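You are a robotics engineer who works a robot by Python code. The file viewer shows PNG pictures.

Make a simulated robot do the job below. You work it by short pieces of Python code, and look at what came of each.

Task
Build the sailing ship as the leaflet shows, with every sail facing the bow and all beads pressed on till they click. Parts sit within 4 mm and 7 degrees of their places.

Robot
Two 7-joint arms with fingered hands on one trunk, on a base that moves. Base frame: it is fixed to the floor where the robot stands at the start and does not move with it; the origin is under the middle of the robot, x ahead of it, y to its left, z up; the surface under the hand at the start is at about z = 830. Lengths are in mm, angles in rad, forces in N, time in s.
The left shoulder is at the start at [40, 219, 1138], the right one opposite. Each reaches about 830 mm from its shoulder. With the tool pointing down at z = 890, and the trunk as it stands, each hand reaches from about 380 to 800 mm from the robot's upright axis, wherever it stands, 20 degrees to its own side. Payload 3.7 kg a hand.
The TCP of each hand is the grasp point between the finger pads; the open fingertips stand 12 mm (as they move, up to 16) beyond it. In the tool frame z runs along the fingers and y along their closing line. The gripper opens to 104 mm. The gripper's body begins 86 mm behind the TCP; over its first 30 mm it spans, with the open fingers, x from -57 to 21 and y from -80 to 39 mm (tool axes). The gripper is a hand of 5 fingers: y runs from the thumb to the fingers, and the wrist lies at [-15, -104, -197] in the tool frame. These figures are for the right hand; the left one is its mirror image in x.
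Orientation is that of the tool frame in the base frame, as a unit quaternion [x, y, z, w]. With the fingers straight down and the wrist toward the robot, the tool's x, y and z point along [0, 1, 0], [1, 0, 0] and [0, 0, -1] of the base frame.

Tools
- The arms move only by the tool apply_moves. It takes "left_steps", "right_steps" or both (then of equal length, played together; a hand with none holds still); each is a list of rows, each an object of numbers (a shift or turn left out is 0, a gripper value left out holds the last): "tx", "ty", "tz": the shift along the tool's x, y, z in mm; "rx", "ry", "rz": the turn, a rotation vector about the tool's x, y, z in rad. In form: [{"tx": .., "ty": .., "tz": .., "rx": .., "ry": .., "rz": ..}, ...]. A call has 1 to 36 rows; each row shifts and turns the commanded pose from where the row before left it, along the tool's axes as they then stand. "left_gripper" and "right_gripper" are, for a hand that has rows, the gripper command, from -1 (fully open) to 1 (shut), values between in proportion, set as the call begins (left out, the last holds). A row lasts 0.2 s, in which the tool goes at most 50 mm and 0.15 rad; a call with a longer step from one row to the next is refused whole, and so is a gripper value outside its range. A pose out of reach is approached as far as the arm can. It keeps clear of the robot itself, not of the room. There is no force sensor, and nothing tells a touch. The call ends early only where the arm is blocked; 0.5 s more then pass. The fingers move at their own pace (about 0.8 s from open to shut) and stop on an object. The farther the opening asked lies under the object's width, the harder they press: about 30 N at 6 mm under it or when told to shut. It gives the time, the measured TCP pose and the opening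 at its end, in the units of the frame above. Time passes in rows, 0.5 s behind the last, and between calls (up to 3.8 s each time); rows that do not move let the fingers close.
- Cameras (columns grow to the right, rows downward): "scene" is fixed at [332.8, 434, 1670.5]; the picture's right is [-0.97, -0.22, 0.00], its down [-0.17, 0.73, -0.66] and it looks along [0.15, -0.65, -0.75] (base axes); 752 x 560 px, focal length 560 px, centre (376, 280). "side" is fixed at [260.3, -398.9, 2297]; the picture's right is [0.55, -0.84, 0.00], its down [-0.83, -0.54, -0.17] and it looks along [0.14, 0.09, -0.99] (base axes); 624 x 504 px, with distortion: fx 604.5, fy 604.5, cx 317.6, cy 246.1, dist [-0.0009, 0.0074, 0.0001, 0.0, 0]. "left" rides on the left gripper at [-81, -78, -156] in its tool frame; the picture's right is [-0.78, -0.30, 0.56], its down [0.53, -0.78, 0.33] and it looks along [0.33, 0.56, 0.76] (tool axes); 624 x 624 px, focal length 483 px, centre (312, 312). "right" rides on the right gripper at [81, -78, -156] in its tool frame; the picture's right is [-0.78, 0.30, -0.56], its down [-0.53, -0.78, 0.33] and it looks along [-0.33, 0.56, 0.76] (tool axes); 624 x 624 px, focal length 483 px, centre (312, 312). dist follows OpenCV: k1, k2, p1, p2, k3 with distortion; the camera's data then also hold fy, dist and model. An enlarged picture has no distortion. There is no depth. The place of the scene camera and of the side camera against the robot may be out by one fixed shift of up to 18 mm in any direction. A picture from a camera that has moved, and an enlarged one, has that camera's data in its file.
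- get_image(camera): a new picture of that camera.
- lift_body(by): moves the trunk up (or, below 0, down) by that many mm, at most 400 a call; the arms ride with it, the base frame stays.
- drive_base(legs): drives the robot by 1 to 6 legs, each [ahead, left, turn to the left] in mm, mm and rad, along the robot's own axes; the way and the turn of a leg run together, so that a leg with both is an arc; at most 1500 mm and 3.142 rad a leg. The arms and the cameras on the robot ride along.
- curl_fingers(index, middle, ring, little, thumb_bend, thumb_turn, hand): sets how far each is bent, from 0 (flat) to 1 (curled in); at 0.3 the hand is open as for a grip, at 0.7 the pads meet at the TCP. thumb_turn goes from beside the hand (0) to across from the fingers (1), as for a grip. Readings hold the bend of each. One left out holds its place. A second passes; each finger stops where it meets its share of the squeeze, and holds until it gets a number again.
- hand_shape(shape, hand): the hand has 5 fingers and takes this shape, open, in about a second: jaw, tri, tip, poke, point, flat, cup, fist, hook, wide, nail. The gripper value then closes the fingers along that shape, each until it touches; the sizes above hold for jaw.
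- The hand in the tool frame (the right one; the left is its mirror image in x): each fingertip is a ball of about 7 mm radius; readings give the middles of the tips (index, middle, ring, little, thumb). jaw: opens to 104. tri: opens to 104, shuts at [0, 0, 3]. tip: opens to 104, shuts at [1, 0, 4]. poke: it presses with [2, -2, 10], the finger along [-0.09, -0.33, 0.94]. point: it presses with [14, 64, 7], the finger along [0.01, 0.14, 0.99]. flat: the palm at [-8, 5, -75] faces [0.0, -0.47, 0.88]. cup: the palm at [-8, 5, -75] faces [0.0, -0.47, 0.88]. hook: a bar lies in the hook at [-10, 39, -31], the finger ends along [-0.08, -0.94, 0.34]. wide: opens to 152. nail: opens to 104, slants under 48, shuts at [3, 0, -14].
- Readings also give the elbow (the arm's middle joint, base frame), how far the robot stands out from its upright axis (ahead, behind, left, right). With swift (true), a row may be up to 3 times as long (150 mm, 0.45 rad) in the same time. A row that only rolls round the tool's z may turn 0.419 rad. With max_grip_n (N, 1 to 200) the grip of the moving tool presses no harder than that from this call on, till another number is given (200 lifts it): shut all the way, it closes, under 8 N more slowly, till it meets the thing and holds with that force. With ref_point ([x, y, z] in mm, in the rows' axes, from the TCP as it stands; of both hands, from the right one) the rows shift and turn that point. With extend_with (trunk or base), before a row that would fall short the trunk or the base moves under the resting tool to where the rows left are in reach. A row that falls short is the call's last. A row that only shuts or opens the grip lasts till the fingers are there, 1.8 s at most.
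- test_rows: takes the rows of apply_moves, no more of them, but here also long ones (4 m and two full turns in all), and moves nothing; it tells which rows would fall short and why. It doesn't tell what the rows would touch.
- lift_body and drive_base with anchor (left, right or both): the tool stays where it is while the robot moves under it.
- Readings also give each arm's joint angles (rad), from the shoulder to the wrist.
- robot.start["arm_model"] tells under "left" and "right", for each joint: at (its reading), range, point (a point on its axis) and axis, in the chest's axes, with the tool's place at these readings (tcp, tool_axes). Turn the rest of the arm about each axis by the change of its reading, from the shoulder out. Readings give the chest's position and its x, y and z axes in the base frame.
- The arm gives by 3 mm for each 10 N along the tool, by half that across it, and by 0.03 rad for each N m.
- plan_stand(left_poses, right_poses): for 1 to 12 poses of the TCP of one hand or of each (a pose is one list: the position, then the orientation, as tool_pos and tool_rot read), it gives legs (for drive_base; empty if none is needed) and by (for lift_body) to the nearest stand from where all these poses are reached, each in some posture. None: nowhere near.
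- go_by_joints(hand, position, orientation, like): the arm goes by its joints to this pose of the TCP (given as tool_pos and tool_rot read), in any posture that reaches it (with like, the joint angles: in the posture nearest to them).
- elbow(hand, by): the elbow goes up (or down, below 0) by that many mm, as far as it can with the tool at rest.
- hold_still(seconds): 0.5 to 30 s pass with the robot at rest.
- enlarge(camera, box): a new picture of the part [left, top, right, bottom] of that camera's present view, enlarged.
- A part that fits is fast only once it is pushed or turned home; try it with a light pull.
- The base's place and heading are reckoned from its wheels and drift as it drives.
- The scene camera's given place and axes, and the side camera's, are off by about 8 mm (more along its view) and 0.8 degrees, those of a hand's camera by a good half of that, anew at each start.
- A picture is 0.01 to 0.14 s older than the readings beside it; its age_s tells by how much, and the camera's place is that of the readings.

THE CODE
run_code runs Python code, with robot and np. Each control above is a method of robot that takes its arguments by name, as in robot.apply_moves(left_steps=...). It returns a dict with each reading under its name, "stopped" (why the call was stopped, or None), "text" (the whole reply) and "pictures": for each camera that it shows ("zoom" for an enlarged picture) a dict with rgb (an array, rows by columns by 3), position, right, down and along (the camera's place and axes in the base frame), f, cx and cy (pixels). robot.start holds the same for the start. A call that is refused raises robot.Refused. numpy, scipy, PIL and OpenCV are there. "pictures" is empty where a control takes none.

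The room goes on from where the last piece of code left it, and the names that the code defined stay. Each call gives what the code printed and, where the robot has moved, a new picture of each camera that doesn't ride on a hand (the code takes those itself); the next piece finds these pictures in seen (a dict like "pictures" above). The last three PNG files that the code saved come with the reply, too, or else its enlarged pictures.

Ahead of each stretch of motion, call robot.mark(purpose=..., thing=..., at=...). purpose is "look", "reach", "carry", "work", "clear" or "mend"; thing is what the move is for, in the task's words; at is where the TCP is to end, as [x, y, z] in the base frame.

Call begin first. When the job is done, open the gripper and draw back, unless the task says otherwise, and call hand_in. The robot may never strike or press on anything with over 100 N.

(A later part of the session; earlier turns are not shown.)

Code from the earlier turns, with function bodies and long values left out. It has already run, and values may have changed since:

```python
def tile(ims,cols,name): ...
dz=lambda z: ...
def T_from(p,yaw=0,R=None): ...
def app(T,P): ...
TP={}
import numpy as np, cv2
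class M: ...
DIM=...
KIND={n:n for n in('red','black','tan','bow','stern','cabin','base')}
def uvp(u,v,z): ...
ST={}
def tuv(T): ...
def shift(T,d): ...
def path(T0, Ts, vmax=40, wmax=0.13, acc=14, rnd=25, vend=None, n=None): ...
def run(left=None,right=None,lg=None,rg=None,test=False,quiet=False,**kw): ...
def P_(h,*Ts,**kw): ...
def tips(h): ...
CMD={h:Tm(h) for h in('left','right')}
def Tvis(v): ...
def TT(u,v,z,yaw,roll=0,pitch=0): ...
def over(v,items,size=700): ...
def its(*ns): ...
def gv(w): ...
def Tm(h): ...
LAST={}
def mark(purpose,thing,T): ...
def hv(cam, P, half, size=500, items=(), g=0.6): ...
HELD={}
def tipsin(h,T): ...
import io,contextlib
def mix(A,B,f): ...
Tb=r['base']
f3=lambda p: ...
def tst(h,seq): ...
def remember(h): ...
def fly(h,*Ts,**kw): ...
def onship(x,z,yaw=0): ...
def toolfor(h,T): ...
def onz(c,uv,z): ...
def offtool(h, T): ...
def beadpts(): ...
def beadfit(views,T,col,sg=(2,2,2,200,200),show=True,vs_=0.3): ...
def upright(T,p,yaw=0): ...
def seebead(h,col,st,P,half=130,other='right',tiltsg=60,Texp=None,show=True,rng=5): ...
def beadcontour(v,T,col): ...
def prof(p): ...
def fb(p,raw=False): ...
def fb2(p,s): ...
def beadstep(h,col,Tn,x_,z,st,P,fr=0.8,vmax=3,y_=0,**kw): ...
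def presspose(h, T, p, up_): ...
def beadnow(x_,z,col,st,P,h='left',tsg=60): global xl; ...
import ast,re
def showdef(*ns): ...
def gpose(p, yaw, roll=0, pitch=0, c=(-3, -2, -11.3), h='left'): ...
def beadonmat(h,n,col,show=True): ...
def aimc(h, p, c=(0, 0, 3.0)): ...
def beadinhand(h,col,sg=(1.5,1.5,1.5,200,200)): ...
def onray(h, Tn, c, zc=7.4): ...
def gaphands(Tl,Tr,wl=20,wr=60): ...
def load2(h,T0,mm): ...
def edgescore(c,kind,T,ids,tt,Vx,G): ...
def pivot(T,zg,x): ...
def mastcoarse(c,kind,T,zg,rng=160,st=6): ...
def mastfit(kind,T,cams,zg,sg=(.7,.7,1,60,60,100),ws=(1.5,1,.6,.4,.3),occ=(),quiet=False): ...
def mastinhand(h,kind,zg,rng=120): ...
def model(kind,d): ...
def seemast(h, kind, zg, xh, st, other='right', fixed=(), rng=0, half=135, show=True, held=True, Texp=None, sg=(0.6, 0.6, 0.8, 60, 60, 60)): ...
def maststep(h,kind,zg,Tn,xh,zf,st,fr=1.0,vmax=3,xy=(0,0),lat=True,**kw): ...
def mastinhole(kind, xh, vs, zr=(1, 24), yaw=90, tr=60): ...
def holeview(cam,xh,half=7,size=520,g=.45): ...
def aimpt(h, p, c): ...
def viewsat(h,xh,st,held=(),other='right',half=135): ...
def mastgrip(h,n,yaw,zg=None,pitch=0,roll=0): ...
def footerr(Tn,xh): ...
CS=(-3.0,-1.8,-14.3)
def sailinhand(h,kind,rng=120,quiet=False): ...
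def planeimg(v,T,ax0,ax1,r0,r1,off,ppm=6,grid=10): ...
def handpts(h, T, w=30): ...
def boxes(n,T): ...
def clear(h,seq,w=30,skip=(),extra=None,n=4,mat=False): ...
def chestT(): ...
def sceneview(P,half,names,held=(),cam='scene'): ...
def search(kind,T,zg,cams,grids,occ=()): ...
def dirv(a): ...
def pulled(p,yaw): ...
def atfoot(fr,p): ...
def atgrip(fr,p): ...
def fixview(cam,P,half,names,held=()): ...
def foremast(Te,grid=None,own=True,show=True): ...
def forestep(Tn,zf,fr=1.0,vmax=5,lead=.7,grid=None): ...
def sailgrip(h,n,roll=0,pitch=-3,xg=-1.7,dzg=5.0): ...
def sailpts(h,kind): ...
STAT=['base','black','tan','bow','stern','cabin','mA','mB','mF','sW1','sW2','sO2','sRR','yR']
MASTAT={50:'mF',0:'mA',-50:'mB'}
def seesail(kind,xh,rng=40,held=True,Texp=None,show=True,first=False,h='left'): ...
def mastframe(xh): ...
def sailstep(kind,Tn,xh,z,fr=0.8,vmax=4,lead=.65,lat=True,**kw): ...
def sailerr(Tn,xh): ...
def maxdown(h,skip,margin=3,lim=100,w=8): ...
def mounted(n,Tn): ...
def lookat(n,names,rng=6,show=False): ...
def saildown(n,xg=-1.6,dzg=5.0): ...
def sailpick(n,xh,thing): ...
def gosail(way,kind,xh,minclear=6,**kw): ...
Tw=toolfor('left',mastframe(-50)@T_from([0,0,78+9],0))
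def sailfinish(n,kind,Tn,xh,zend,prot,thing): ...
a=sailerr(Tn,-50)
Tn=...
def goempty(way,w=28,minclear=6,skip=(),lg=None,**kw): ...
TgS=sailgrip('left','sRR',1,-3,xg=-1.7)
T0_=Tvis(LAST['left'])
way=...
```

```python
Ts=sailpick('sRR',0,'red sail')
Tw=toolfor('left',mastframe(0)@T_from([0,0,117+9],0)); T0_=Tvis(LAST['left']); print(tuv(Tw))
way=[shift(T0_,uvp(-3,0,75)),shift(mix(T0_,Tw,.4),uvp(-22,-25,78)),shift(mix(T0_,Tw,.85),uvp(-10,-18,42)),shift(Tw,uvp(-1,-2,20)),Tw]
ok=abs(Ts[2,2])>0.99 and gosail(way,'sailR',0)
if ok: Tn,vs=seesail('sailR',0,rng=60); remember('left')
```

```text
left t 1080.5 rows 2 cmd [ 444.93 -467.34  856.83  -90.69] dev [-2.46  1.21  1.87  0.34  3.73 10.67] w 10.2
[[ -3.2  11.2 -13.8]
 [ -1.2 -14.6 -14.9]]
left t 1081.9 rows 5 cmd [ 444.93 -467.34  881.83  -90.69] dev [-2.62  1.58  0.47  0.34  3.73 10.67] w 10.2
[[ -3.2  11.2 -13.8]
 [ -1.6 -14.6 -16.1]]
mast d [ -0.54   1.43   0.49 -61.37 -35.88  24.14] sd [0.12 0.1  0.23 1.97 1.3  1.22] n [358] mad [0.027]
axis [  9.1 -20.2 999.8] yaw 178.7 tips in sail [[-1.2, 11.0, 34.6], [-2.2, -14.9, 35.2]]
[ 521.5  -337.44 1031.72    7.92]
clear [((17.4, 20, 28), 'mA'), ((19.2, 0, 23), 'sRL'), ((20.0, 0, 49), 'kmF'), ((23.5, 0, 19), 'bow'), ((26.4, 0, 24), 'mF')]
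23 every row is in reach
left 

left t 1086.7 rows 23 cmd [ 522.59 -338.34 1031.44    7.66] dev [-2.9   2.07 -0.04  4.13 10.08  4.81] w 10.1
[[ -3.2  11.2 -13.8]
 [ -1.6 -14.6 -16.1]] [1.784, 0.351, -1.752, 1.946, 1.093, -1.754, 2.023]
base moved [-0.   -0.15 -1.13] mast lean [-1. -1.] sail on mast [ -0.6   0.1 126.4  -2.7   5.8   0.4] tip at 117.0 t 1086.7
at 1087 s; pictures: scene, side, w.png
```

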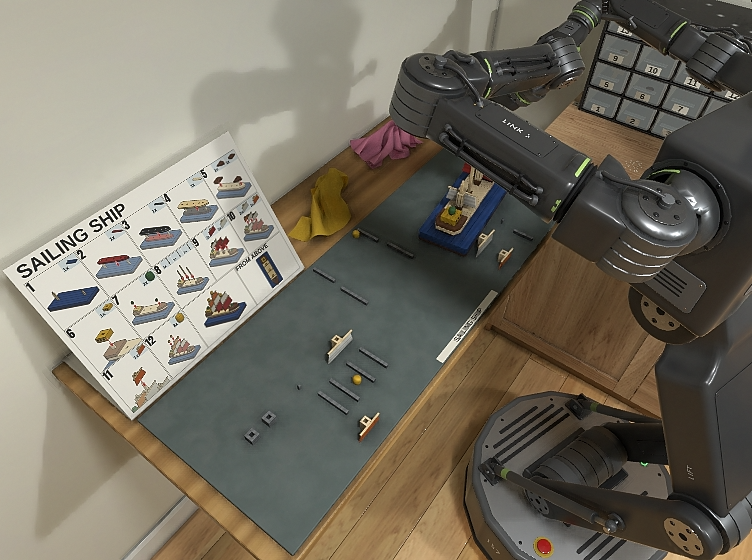

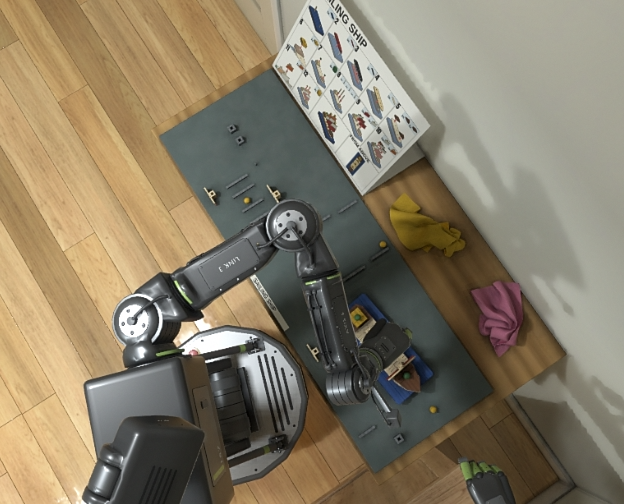

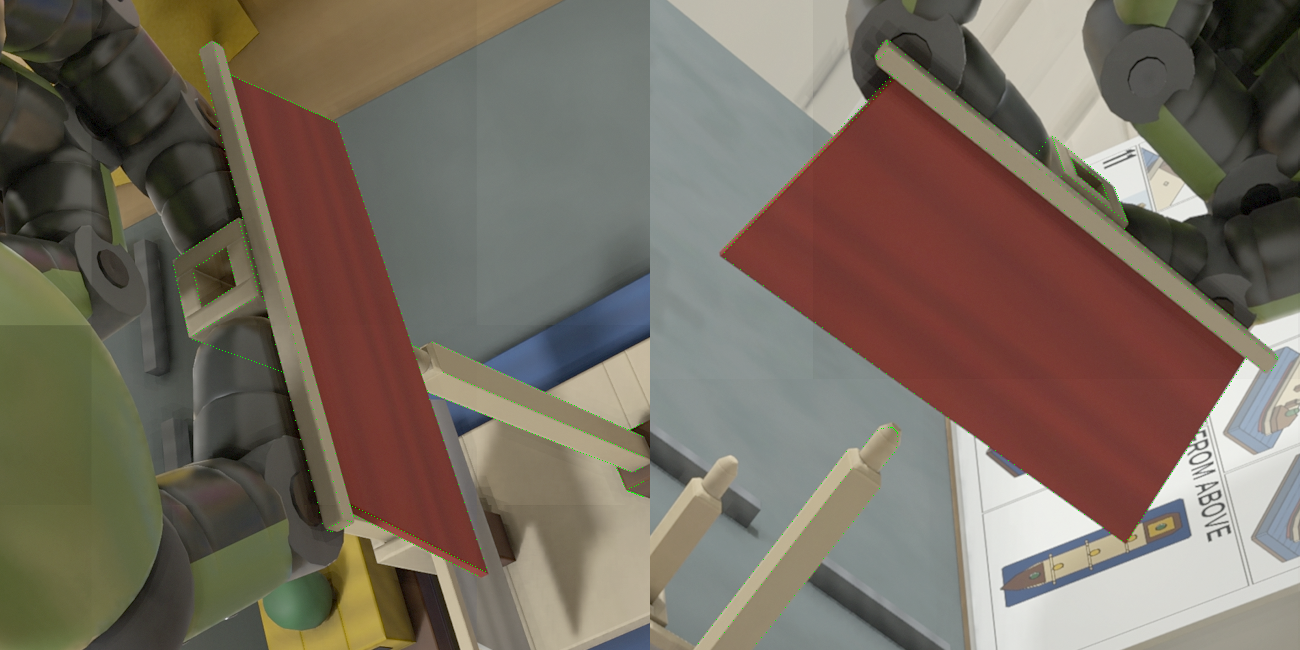

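```python
mark('work','red sail',shift(CMD['left'],dz(-88)))
Tn,vs=sailstep('sailR',Tn,0,104.0,vmax=3.5,lead=.8,rng=40)
a=sailerr(Tn,0); print(tipsin('left',Tn)[[0,1,4]].round(1))
if np.abs(a[:2]).max()<0.9 and abs(a[2]-104)<2 and np.abs(a[3:5]).max()<50: Tn,vs=sailfinish('sRR','sailR',Tn,0,13.8,42,'red sail')
```

```text
left t 1088.6 rows 8 cmd [ 522.55 -338.83 1009.05    7.66] dev [-2.49  1.97  1.45  1.92  5.05  3.1 ] w 10.1
base moved [0.01 0.01 0.06] mast lean [-0. -1.] sail on mast [  0.   -0.1 105.1   1.   -0.2  -0.7] tip at 117.0 t 1088.6
[[ -1.3  11.1  34.5]
 [-12.2  -6.6  72.6]
 [ -2.3 -14.8  35. ]]
down 64.8 then slides 26.5
left t 1091.4 rows 13 cmd [ 522.55 -338.83  944.27    7.66] dev [-2.89  1.14  0.83 -0.68  8.69  5.87] w 10.0
[[ -3.2  11.2 -13.8]
 [ -2.5 -14.3 -15. ]]
left t 1092.7 rows 1 cmd [ 522.55 -338.83  944.27    7.66] dev [-2.95  1.01  0.93  2.82  6.8   4.76] w 30.2
[[ -1.6  22.3 -14.2]
 [ -2.1 -23.1 -14.9]]
base moved [ 0.06  0.01 -0.23] mast lean [-0.  0.] sail on mast [ 0.3  0.1 13.6  0.7  1.4 -0.6] tip at 117.0 t 1092.7
at 1093 s; pictures: scene, side, w.png
```

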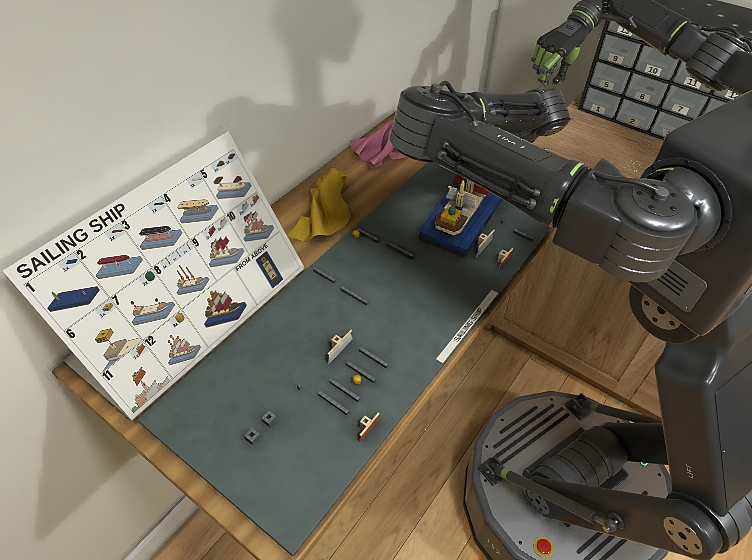

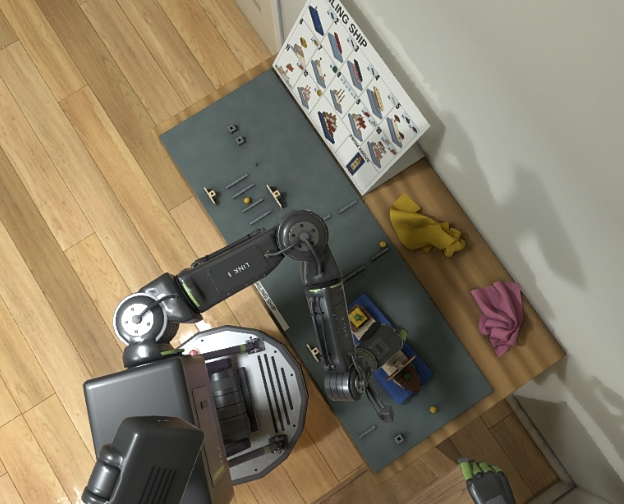

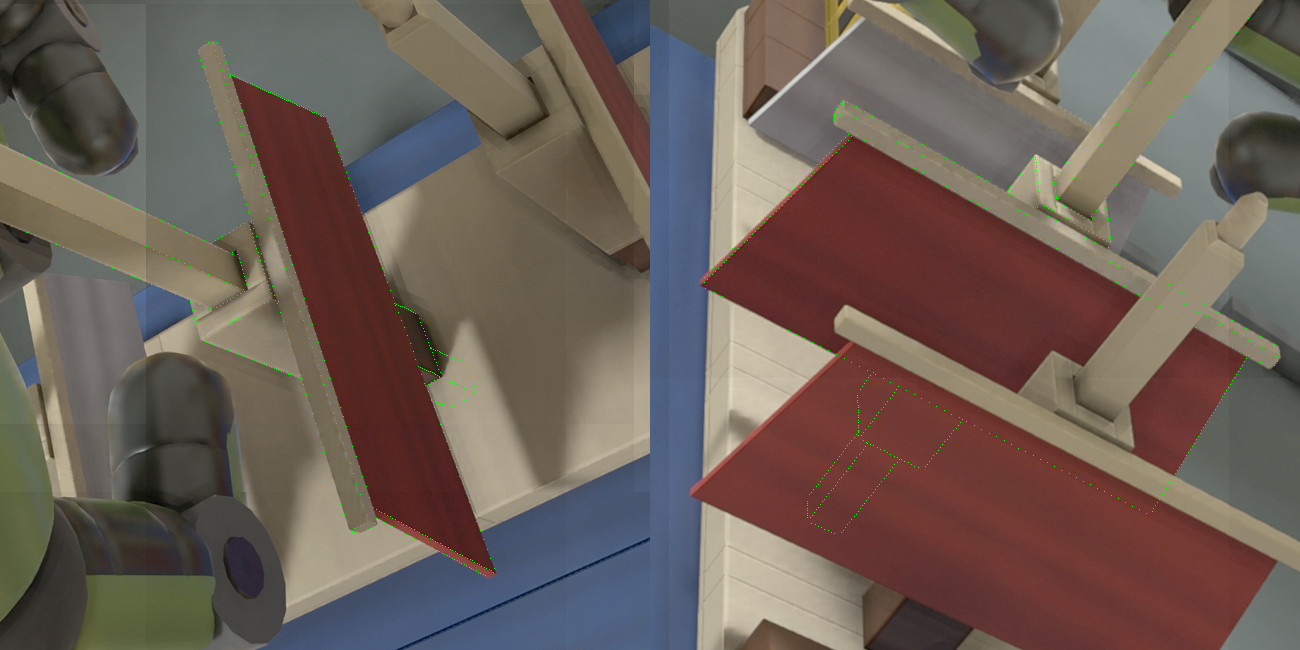

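```python
mounted('sRR',Tn)
for r,p in((15,-3),(18,-3),(20,-3),(18,0),(18,-5),(22,-3)):
    T=sailgrip('left','sW1',r,p,xg=-1.5,dzg=4.5); print(r,p,end=' '); clear('left',[shift(T,dz(z_)+np.array(uvp(-z_*.12,0,0))) for z_ in(0,8,15,22,30,40,50,70)],w=24,n=4,skip=('sW1',))
```

```text
15 -3 clear [((2.0, 0, 16), 'sW2'), ((3.6, 0, 9), 'base'), ((7.9, 0, 16), 'stern'), ((9.6, 0, 16), 'tan')]
18 -3 clear [((2.6, 0, 16), 'sW2'), ((3.7, 0, 7), 'base'), ((9.8, 0, 16), 'stern'), ((11.8, 0, 15), 'tan')]
20 -3 clear [((3.1, 0, 16), 'sW2'), ((3.8, 0, 7), 'base'), ((11.1, 0, 16), 'stern'), ((12.8, 0, 15), 'tan')]
18 0 clear [((1.1, 0, 16), 'sW2'), ((4.3, 0, 7), 'base'), ((10.0, 0, 16), 'stern'), ((11.0, 0, 16), 'tan')]
18 -5 clear [((2.6, 0, 9), 'base'), ((3.6, 0, 16), 'sW2'), ((9.6, 0, 16), 'stern'), ((12.2, 0, 15), 'tan')]
22 -3 clear [((3.8, 0, 7), 'base'), ((3.9, 0, 16), 'sW2'), ((12.6, 0, 16), 'stern'), ((14.0, 0, 15), 'tan')]
at 1093 s; pictures: none, as the robot has not moved
```

```python
TgS=sailgrip('left','sW1',19,-4,xg=-1.3,dzg=4.5); T0_=Tvis(LAST['left']); aft=-Tb[:3,0]
way=[shift(T0_,aft*3+dz(12)),shift(T0_,aft*3+dz(70)),TT(468,-310,1015,-40,10,-3),shift(TgS,uvp(-18,0,110)),shift(TgS,uvp(-10,0,62)),shift(TgS,uvp(-2,0,26))]
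if goempty(way,w=26,minclear=-3,rnd=8,lg=gv(24)) or True:
    mark('reach','white sail',TgS)
NS=['sW1','sO2','base','tan','sRR','sRL','sW2','bow']
x=lookat('sW1',NS,show=True); remember('left')
```

```text
clear [((5.5, 19, 16), 'sW2'), ((13.7, 19, 8), 'sW1'), ((18.4, 1, 1), 'mA'), ((22.6, 19, 8), 'base'), ((26.8, 19, 16), 'mB')]
23 every row is in reach
left 
gap 149.1

left t 1098.2 rows 23 cmd [ 449.11 -275.71  877.5   -92.13] dev [-4.5   0.25  1.8   4.45  6.83  5.14] w 24.7
[[ -2.2  19.7 -13.9]
 [ -2.3 -19.5 -15.3]] [1.56, 0.887, -2.159, 2.267, 0.382, -0.592, 0.644]
  left vn [-1.14  1.13  0.06 -0.8   2.43 -1.57] n 546 mad 0.054
sW1 shift [ 0.    0.06  0.01 -0.64]
tool [ 446.5  -273.15  878.73  -91.8 ] tips in sW1 [[2.1, 21.0, 55.1], [1.6, -18.2, 53.9]]
at 1098 s; pictures: scene, side, w.png
```

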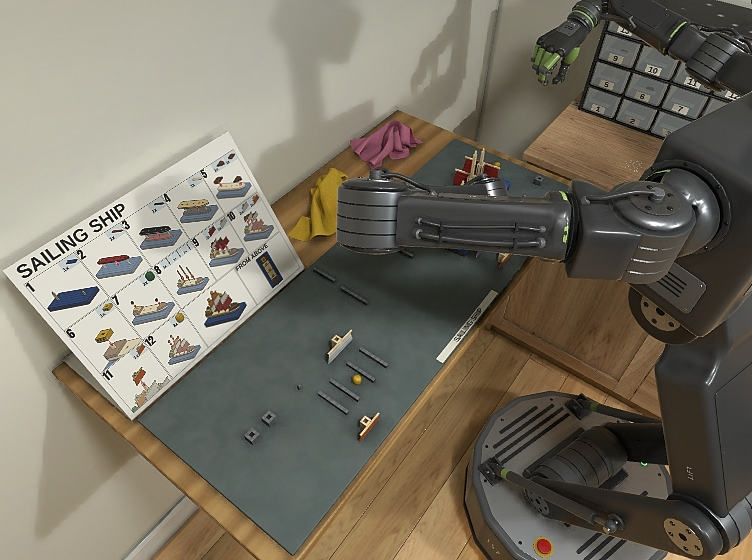

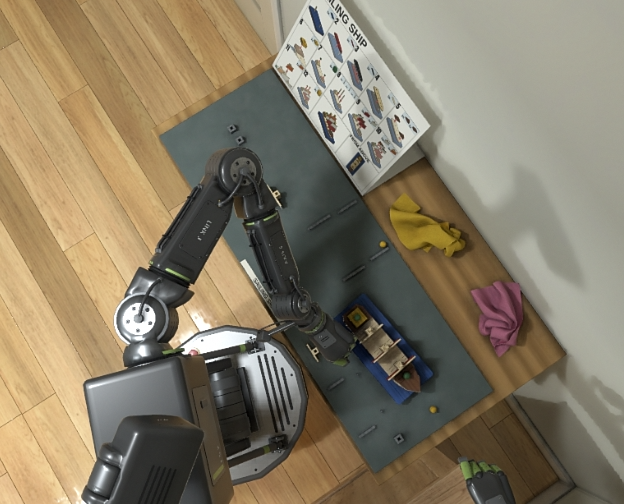

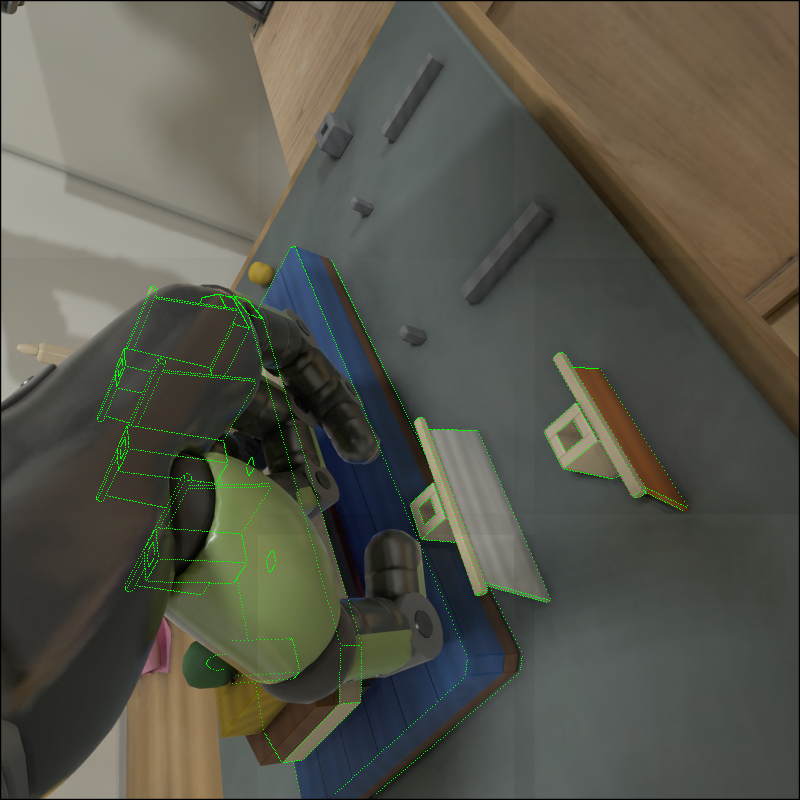

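```python
saildown('sW1',-1.8,4.5)
x=lookat('sW1',NS,3); print('sleeve in tool',app(np.linalg.inv(Tvis(x)),app(TP['sW1'],[-1.8,0,27.5])).round(2))
tile([hv('left',app(TP['sW1'],[0,0,26.]),42,650,its('sW1')),hv('right',app(TP['sW1'],[-25,20,50.]),60,650,its('sW2'))],2,'w.png')
```

```text
move [  4.2  -0.5 -26.4]
clear [((2.8, 0, 16), 'sW2'), ((3.0, 0, 7), 'base'), ((10.3, 0, 16), 'stern')]
left t 1099.8 rows 6 cmd [ 453.34 -276.23  851.12  -92.13] dev [-4.06  1.82  1.08  4.45  6.83  5.14] w 24.7
  left vn [-0.77  1.07  0.33  1.01  3.32 -1.4 ] n 496 mad 0.064
sW1 shift [ 0.03  0.03  0.01 -2.28]
tool [ 450.05 -274.2   852.55  -91.84] tips in sW1 [[-1.6, 22.0, 28.9], [-1.9, -17.2, 27.8]]
sleeve in tool [ -2.47  -2.32 -13.96]
at 1100 s; pictures: scene, side, w.png
```

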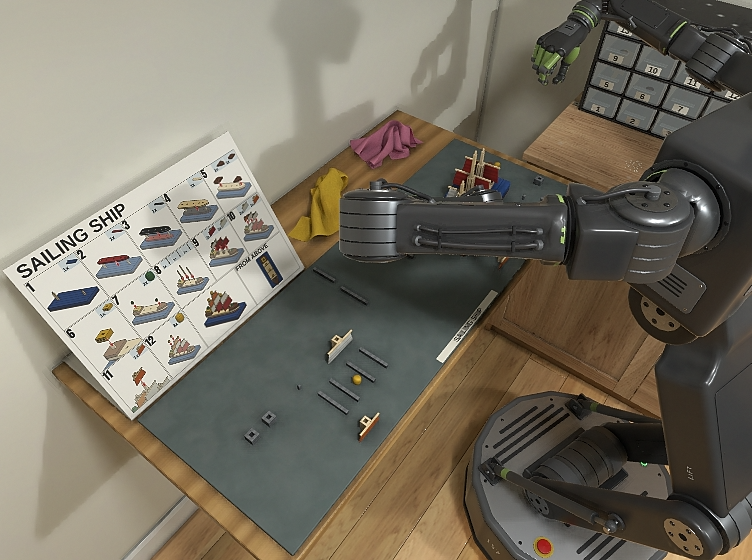

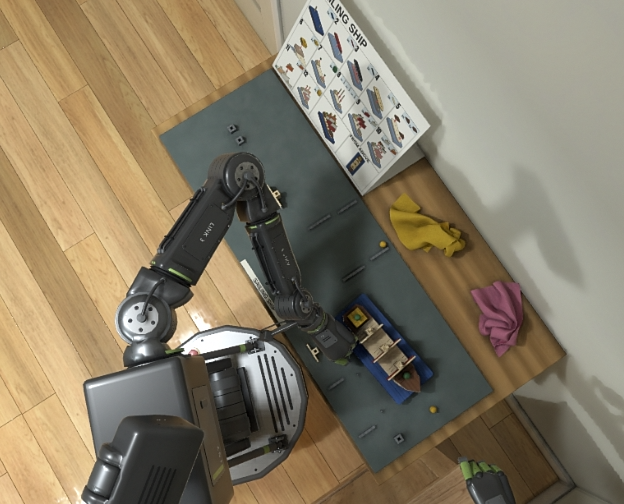

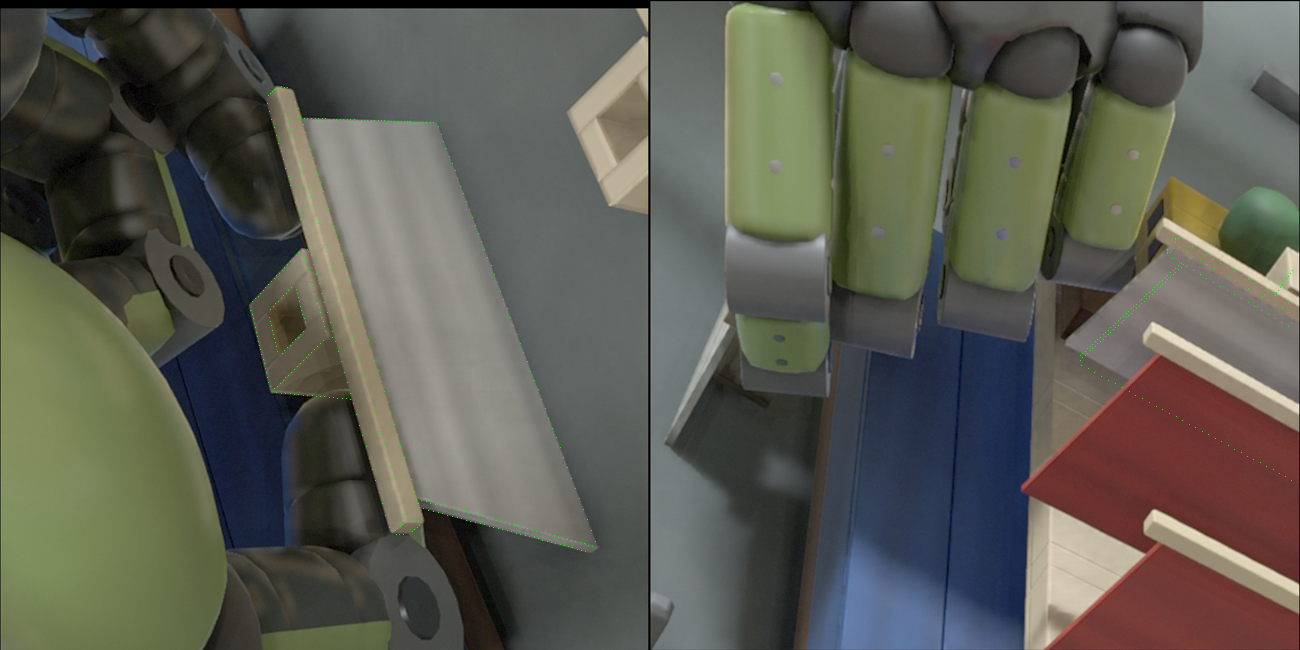

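```python
Ts=sailpick('sW1',50,'white sail')
Tw=toolfor('left',mastframe(50)@T_from([0,0,94+9],0)); T0_=Tvis(LAST['left']); print(tuv(Tw),f3(Tw[:3,2]*100),'gap',gaphands(shift(Tw,dz(-50)),Tm('right'),8,28))
way=[shift(T0_,uvp(-8,0,70)),shift(mix(T0_,Tw,.4),uvp(-28,-8,85)),shift(mix(T0_,Tw,.85),uvp(-22,-15,48)),shift(Tw,uvp(-2,-2,20)),Tw]
ok=abs(Ts[2,2])>0.99 and gosail(way,'sailW',50,minclear=3)
if ok: Tn,vs=seesail('sailW',50,rng=60); remember('left')
```

```text
left t 1101.7 rows 2 cmd [ 453.34 -276.23  851.12  -92.13] dev [-4.03  2.27  1.18  4.45  6.83  5.14] w 9.2
[[ -2.6   9.8 -13.2]
 [ -2.4 -15.  -15. ]]
left t 1103.1 rows 5 cmd [ 453.34 -276.23  876.12  -92.13] dev [-5.39  0.37  2.48  4.45  6.83  5.14] w 8.6
[[ -2.6   9.8 -13.2]
 [ -2.4 -15.  -15. ]]
mast d [  0.56   0.88  -0.11 -31.24  20.21  20.81] sd [0.21 0.13 0.2  1.92 2.29 2.16] n [221] mad [0.025]
axis [ -5.8  -9.5 999.9] yaw 178.4 tips in sail [[-2.4, 10.2, 27.7], [-2.1, -14.6, 27.6]]
[ 527.28 -382.51 1003.79    6.15] [  3.4  32.3 -94.6] gap 61.8
clear [((3.4, 0, 16), 'sW2'), ((8.0, 0, 7), 'base'), ((15.0, 0, 16), 'stern'), ((15.4, 0, 15), 'tan'), ((16.5, 0, 19), 'cabin')]
22 every row is in reach
left 

left t 1108.6 rows 22 cmd [ 528.18 -384.18 1003.17    5.91] dev [-3.03  1.    1.03  2.38  9.07  5.04] w 8.6
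[[ -2.6   9.8 -13.2]
 [ -2.4 -15.  -15. ]] [1.745, 0.035, -1.843, 1.548, 1.169, -1.834, 1.806]
base moved [ 0.19 -0.19 -1.64] mast lean [ 0. -1.] sail on mast [  0.3  -0.6 103.   -6.3   2.7  -1.9] tip at 94.0 t 1108.6
at 1109 s; pictures: scene, side, w.png
```

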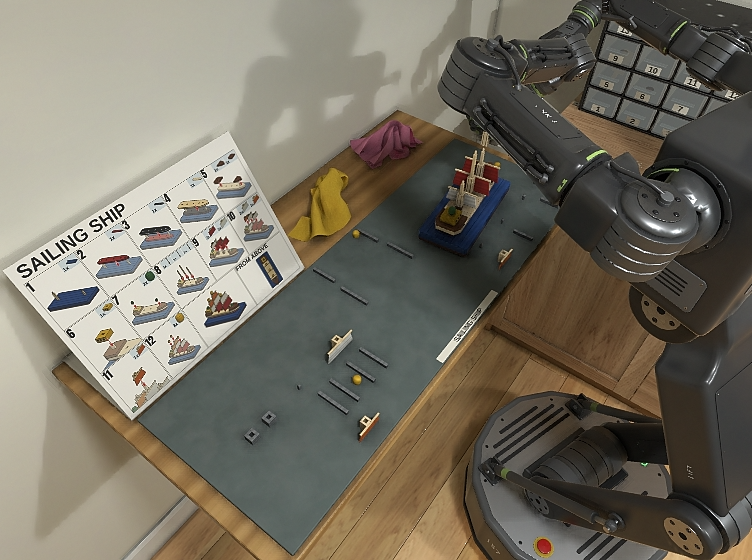

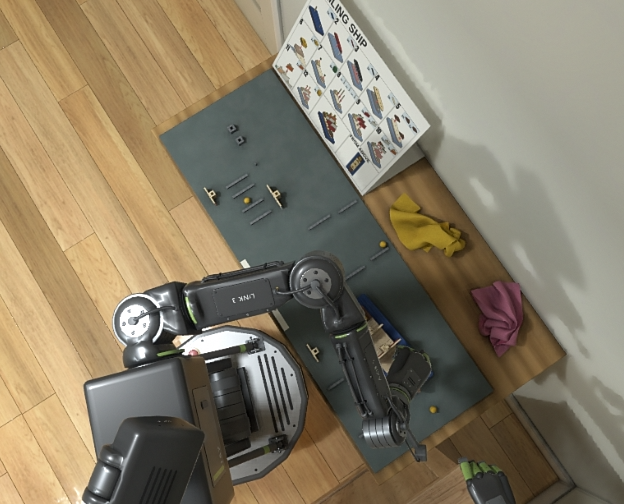

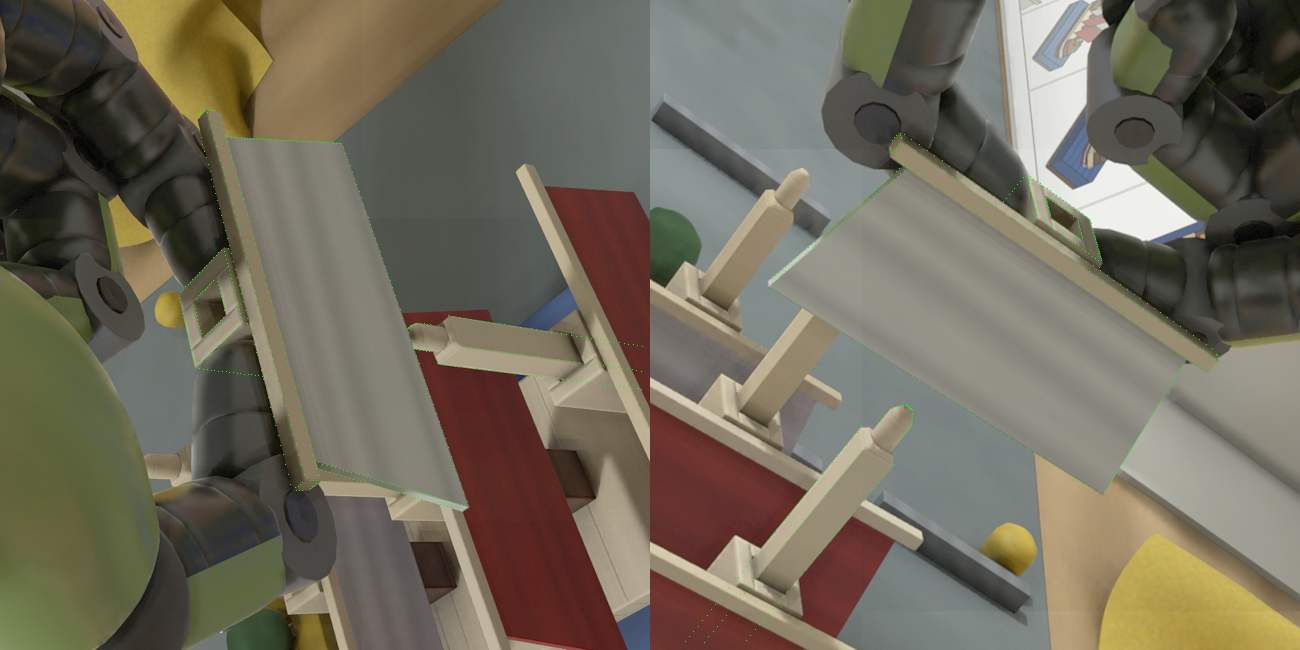

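```python
mark('work','white sail',shift(CMD['left'],dz(-49)))
Tn,vs=sailstep('sailW',Tn,50,81.0,vmax=3.5,lead=.8,rng=40)
a=sailerr(Tn,50); print(tipsin('left',Tn)[[0,1,4]].round(1))
if np.abs(a[:2]).max()<0.9 and abs(a[2]-81)<2 and np.abs(a[3:5]).max()<50: Tn,vs=sailfinish('sW1','sailW',Tn,50,53.8,12,'white sail')
```

```text
left t 1110.6 rows 8 cmd [ 528.69 -383.78  981.21    6.01] dev [-4.72  1.29  0.09  1.02  9.23  2.59] w 8.6
base moved [ 0.13 -0.19 -1.65] mast lean [ 1. -2.] sail on mast [-0.   0.1 80.5 -1.3 -3.2 -2.9] tip at 94.0 t 1110.6
[[ -2.4  10.2  27.6]
 [  0.4  -6.8  67.4]
 [ -2.1 -14.7  27.5]]
down 25.7 then slides 1.0
left t 1112.0 rows 6 cmd [ 528.69 -383.78  955.52    6.01] dev [-2.33  0.8   0.48  1.02  9.23  2.59] w 8.6
[[ -2.6   9.8 -13.2]
 [ -2.4 -15.  -15. ]]
left t 1113.3 rows 1 cmd [ 528.69 -383.78  955.52    6.01] dev [-2.69  0.64  0.58  1.02  9.23  2.59] w 30.3
[[ -2.4  22.4 -14.4]
 [ -1.8 -23.5 -14.2]]
base moved [0.07 0.16 0.45] mast lean [ 1. -1.] sail on mast [ 0.  -0.2 53.9 -2.7 -6.3 22.9] tip at 94.0 t 1113.3
at 1113 s; pictures: scene, side, w.png
```

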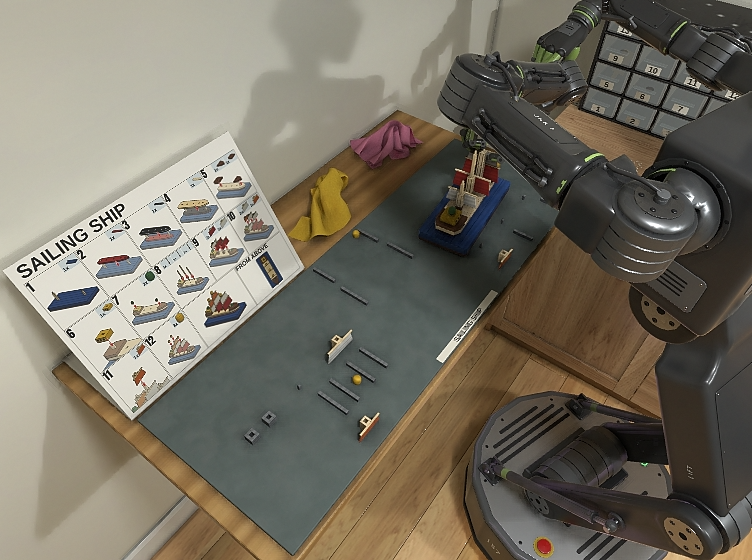

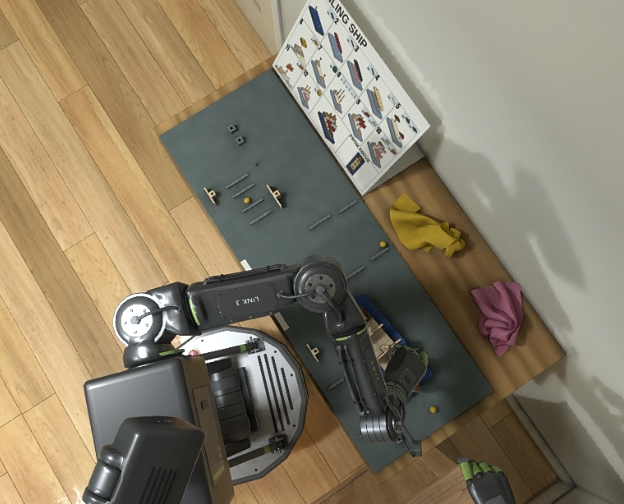

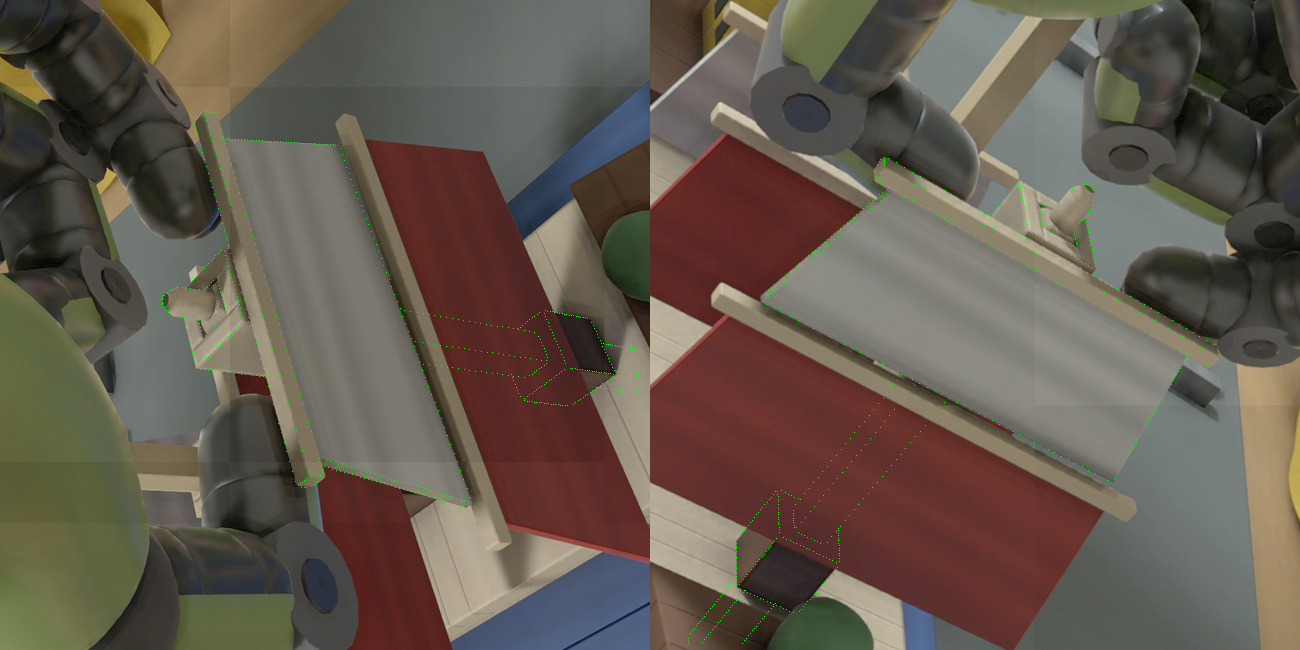

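```python
mounted('sW1',Tn)
TgS=sailgrip('left','sO2',-2,-3,xg=-1.7,dzg=5); T0_=Tvis(LAST['left'])
way=[shift(T0_,dz(20)),shift(T0_,uvp(-6,0,62)),TT(452,-345,1015,-42,9,-3),shift(TgS,uvp(12,-12,115)),shift(TgS,uvp(0,0,62)),shift(TgS,uvp(0,0,26))]
mark('reach','orange sail',TgS)
if goempty(way,rnd=10):
    NS=['sO2','base','tan','black','sRR','sRL','sW2']
    x=lookat('sO2',NS,show=True); remember('left')
```

```text
clear [((13.3, 18, 8), 'sO2'), ((37.2, 2, 1), 'mA'), ((39.1, 18, 16), 'sW2'), ((40.8, 18, 16), 'stern'), ((42.3, 18, 16), 'base')]
22 every row is in reach
left 
gap 65.1

left t 1118.7 rows 22 cmd [ 394.89 -267.47  866.89  -90.52] dev [-3.63  1.85  3.31 -2.74 11.69  8.44] w 30.3
[[ -2.4  22.4 -14.4]
 [ -1.8 -23.5 -14.2]] [1.527, 0.92, -2.124, 2.224, 0.976, -0.438, 0.319]
  left vn [-1.44  0.51  0.37 -0.46  1.38  1.78] n 330 mad 0.06
sO2 shift [ 0.03 -0.02  0.   -6.5 ]
tool [ 392.42 -264.77  869.03  -90.13] tips in sO2 [[-2.2, 23.8, 47.5], [-2.4, -22.0, 44.6]]
at 1119 s; pictures: scene, side, w.png
```

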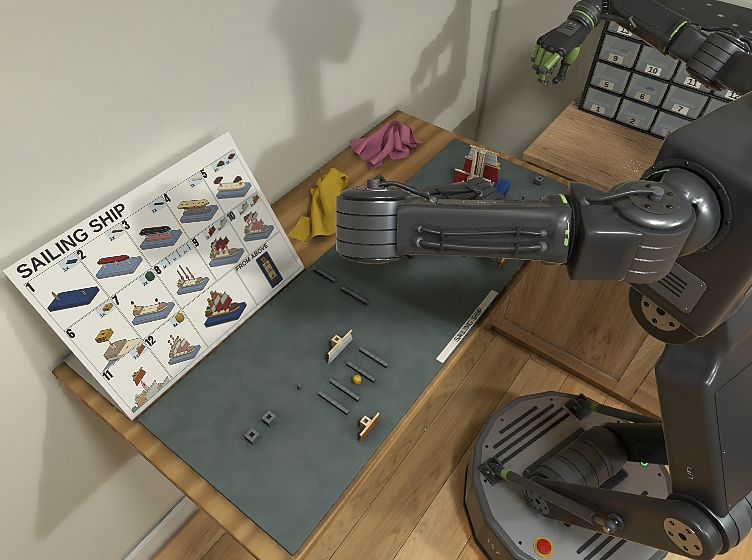

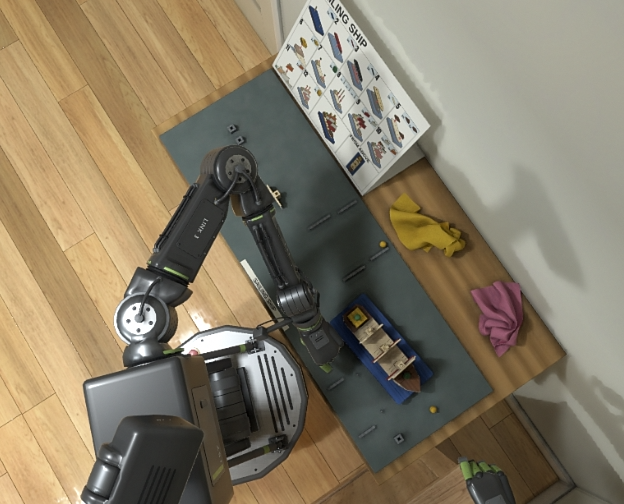

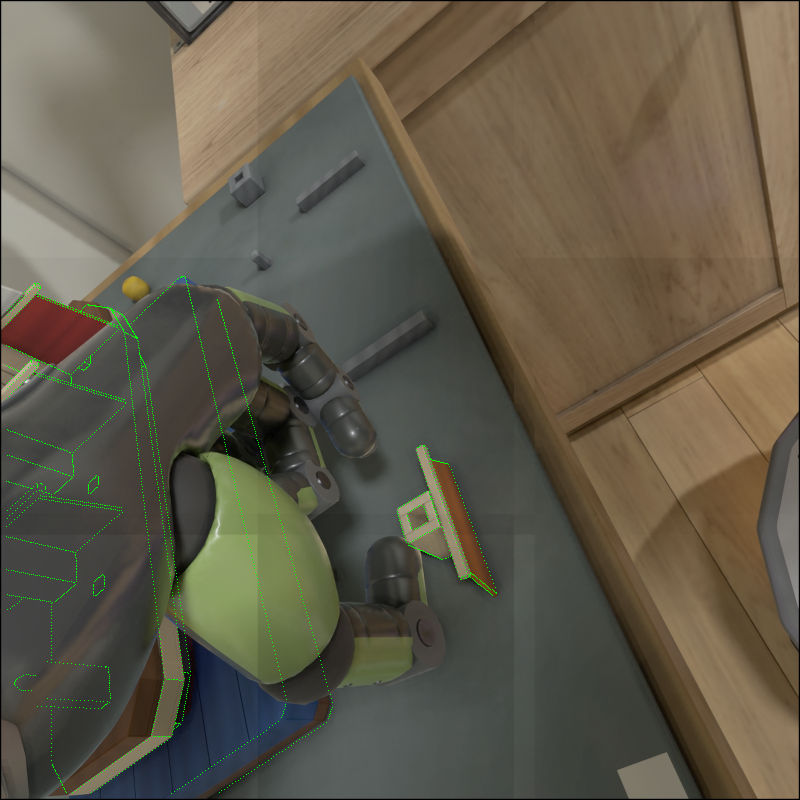

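```python
saildown('sO2',-1.6,5)
x=lookat('sO2',NS,3); e=app(np.linalg.inv(Tvis(x)),app(TP['sO2'],[-1.6,0,19.]))-np.array(CS); print('off',e.round(2))
if np.abs(e).max()<1.5:
    Ts=sailpick('sO2',-50,'orange sail')
    Tw=toolfor('left',mastframe(-50)@T_from([0,0,78+9],0)); T0_=Tvis(LAST['left']); print(tuv(Tw),f3(Tw[:3,2]*100))
    way=[shift(T0_,uvp(5,0,70)),shift(mix(T0_,Tw,.5),uvp(-5,-2,82)),shift(mix(T0_,Tw,.92),uvp(-10,8,34)),shift(Tw,uvp(-1,2,18)),Tw]
    ok=abs(Ts[2,2])>0.99 and gosail(way,'sailO',-50)
    if ok: Tn,vs=seesail('sailO',-50,rng=60); remember('left')
```

```text
move [  0.2  -0.3 -27. ]
clear [((20.6, 0, 16), 'base'), ((37.1, 0, 16), 'tan'), ((38.1, 0, 22), 'sW2')]
left t 1120.2 rows 6 cmd [ 395.09 -267.81  839.9   -90.52] dev [-5.51  0.05  3.1  -2.74 11.69  8.44] w 30.3
  left vn [-1.57  1.09  1.33  0.24  0.5   3.12] n 307 mad 0.048
sO2 shift [0.  0.  0.  0.2]
tool [ 392.32 -266.94  841.87  -90.15] tips in sO2 [[-2.1, 26.0, 20.3], [-2.3, -19.8, 17.5]]
off [ 0.29 -1.82 -0.27]
at 1120 s; pictures: scene, side, 7480_zoom.png, 7481_zoom.png, 7482_zoom.png
```

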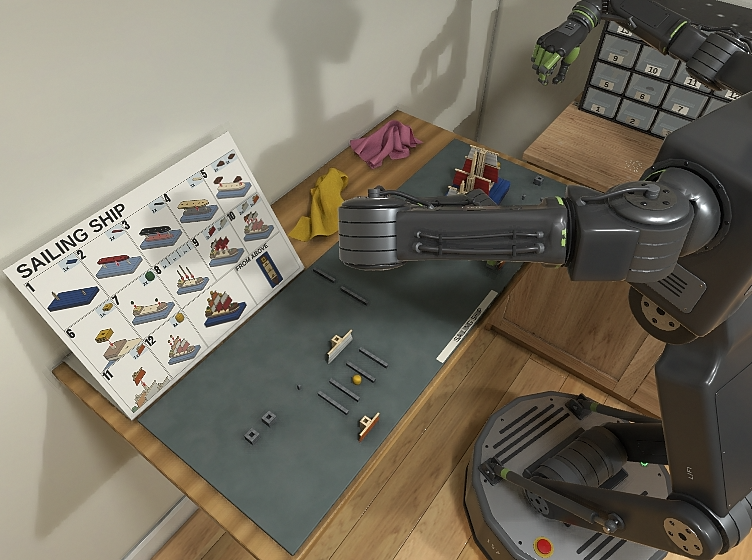

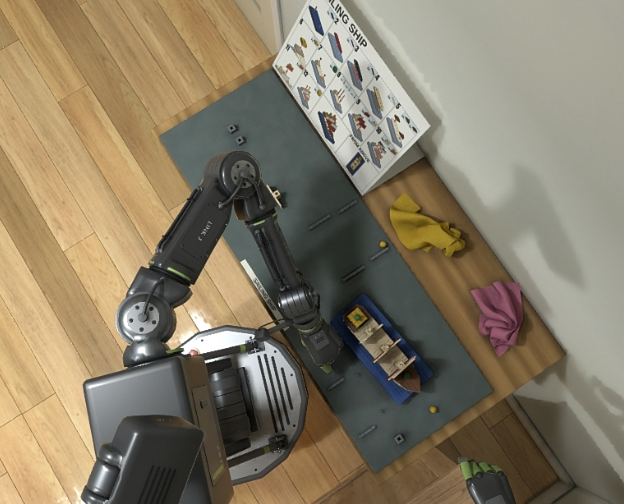

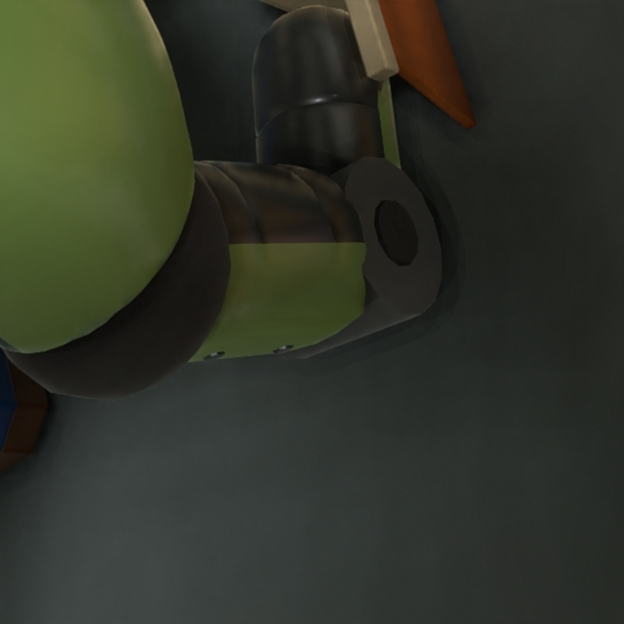

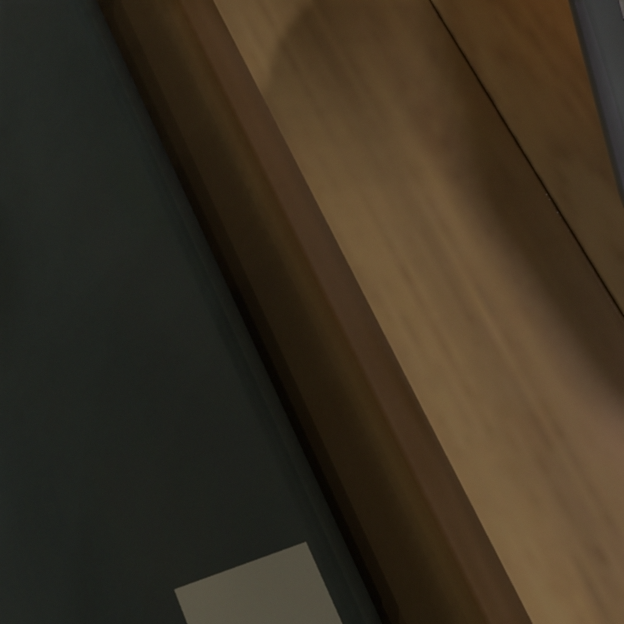

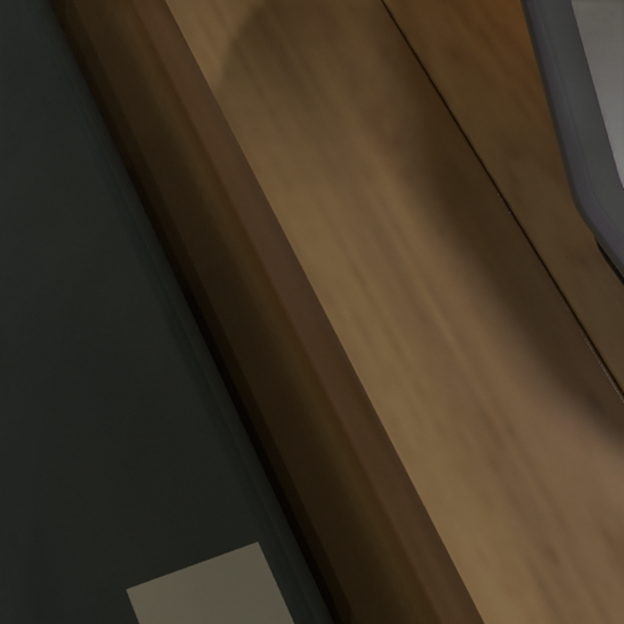

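```python
def sailpick(n,xh,thing,xg=-1.6,dzg=5):
    kind=KIND[n]; H=DIM['h'+kind[4]]; Tg=aimpt('left',app(TP[n],[xg,0,H-dzg]),CS); d=Tg[:3,3]-CMD['left'][:3,3]
    if np.linalg.norm(d)<1.2: d*=0
    Tv=shift(Tvis(LAST['left']),d)
    run(left=[shift(CMD['left'],d)]*2,lg=gv(6),max_grip_n=3); print(tips('left')[[0,4]])
    Tq=TP.pop(n); HELD['left']=np.linalg.inv(Tv)@Tq
    if n in STAT: STAT.remove(n)
    mark('carry',thing,toolfor('left',onship(xh,100)))
    run(left=[shift(CMD['left'],dz(z)) for z in(3,8,15,21,25)]); print(tips('left')[[0,4]])
    y,Ts=sailinhand('left',kind); tile([over(y,[(kind,Ts)],700)],1,'w2.png'); return Ts
Ts=sailpick('sO2',-50,'orange sail')
Tw=toolfor('left',mastframe(-50)@T_from([0,0,78+9],0)); T0_=Tvis(LAST['left']); print(tuv(Tw),f3(Tw[:3,2]*100))
way=[shift(T0_,uvp(5,0,70)),shift(mix(T0_,Tw,.5),uvp(-5,-2,82)),shift(mix(T0_,Tw,.92),uvp(-10,8,34)),shift(Tw,uvp(-1,2,18)),Tw]
ok=abs(Ts[2,2])>0.99 and gosail(way,'sailO',-50)
if ok: Tn,vs=seesail('sailO',-50,rng=60); remember('left')
```

```text
left t 1121.1 rows 2 cmd [ 395.4  -265.98  840.06  -90.52] dev [-3.78  0.3   1.94 -2.74 11.69  8.44] w 17.6
[[ -3.1  14.4 -14.1]
 [ -2.1 -16.9 -15.3]]
left t 1122.8 rows 5 cmd [ 395.4  -265.98  865.06  -90.52] dev [-5.32  0.83  1.14 -2.34  9.73  8.49] w 9.2
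[[ -3.2  10.5 -12.8]
 [ -3.4 -13.8 -14.4]]
mast d [  0.77   0.81   0.03 -99.72 -76.42  35.37] sd [0.15 0.19 0.42 3.95 2.02 1.75] n [203] mad [0.02]
axis [-24.1   2.  999.7] yaw 179.4 tips in sail [[-2.3, 10.6, 18.1], [-1.9, -13.8, 18.4]]
[ 515.54 -288.14  977.05    7.05] [  6.4  -5.5 -99.6]
clear [((17.2, 20, 28), 'mB'), ((24.6, 0, 16), 'base'), ((35.7, 20, 42), 'mA'), ((37.4, 0, 16), 'tan'), ((37.5, 0, 22), 'sW2')]
22 every row is in reach
left 

left t 1127.6 rows 22 cmd [ 517.18 -289.42  975.94    6.81] dev [-4.21  0.94  0.76  5.47 10.1   3.43] w 9.2
[[ -3.2  10.5 -12.8]
 [ -3.4 -13.8 -14.4]] [1.576, 0.565, -1.738, 2.152, 0.838, -1.719, 2.066]
base moved [-0.47 -0.42  1.16] mast lean [ 1. -1.] sail on mast [  0.3  -1.7  86.4 -15.8   2.   -1. ] tip at 78.0 t 1127.6
at 1128 s; pictures: scene, side, w2.png, w.png
```

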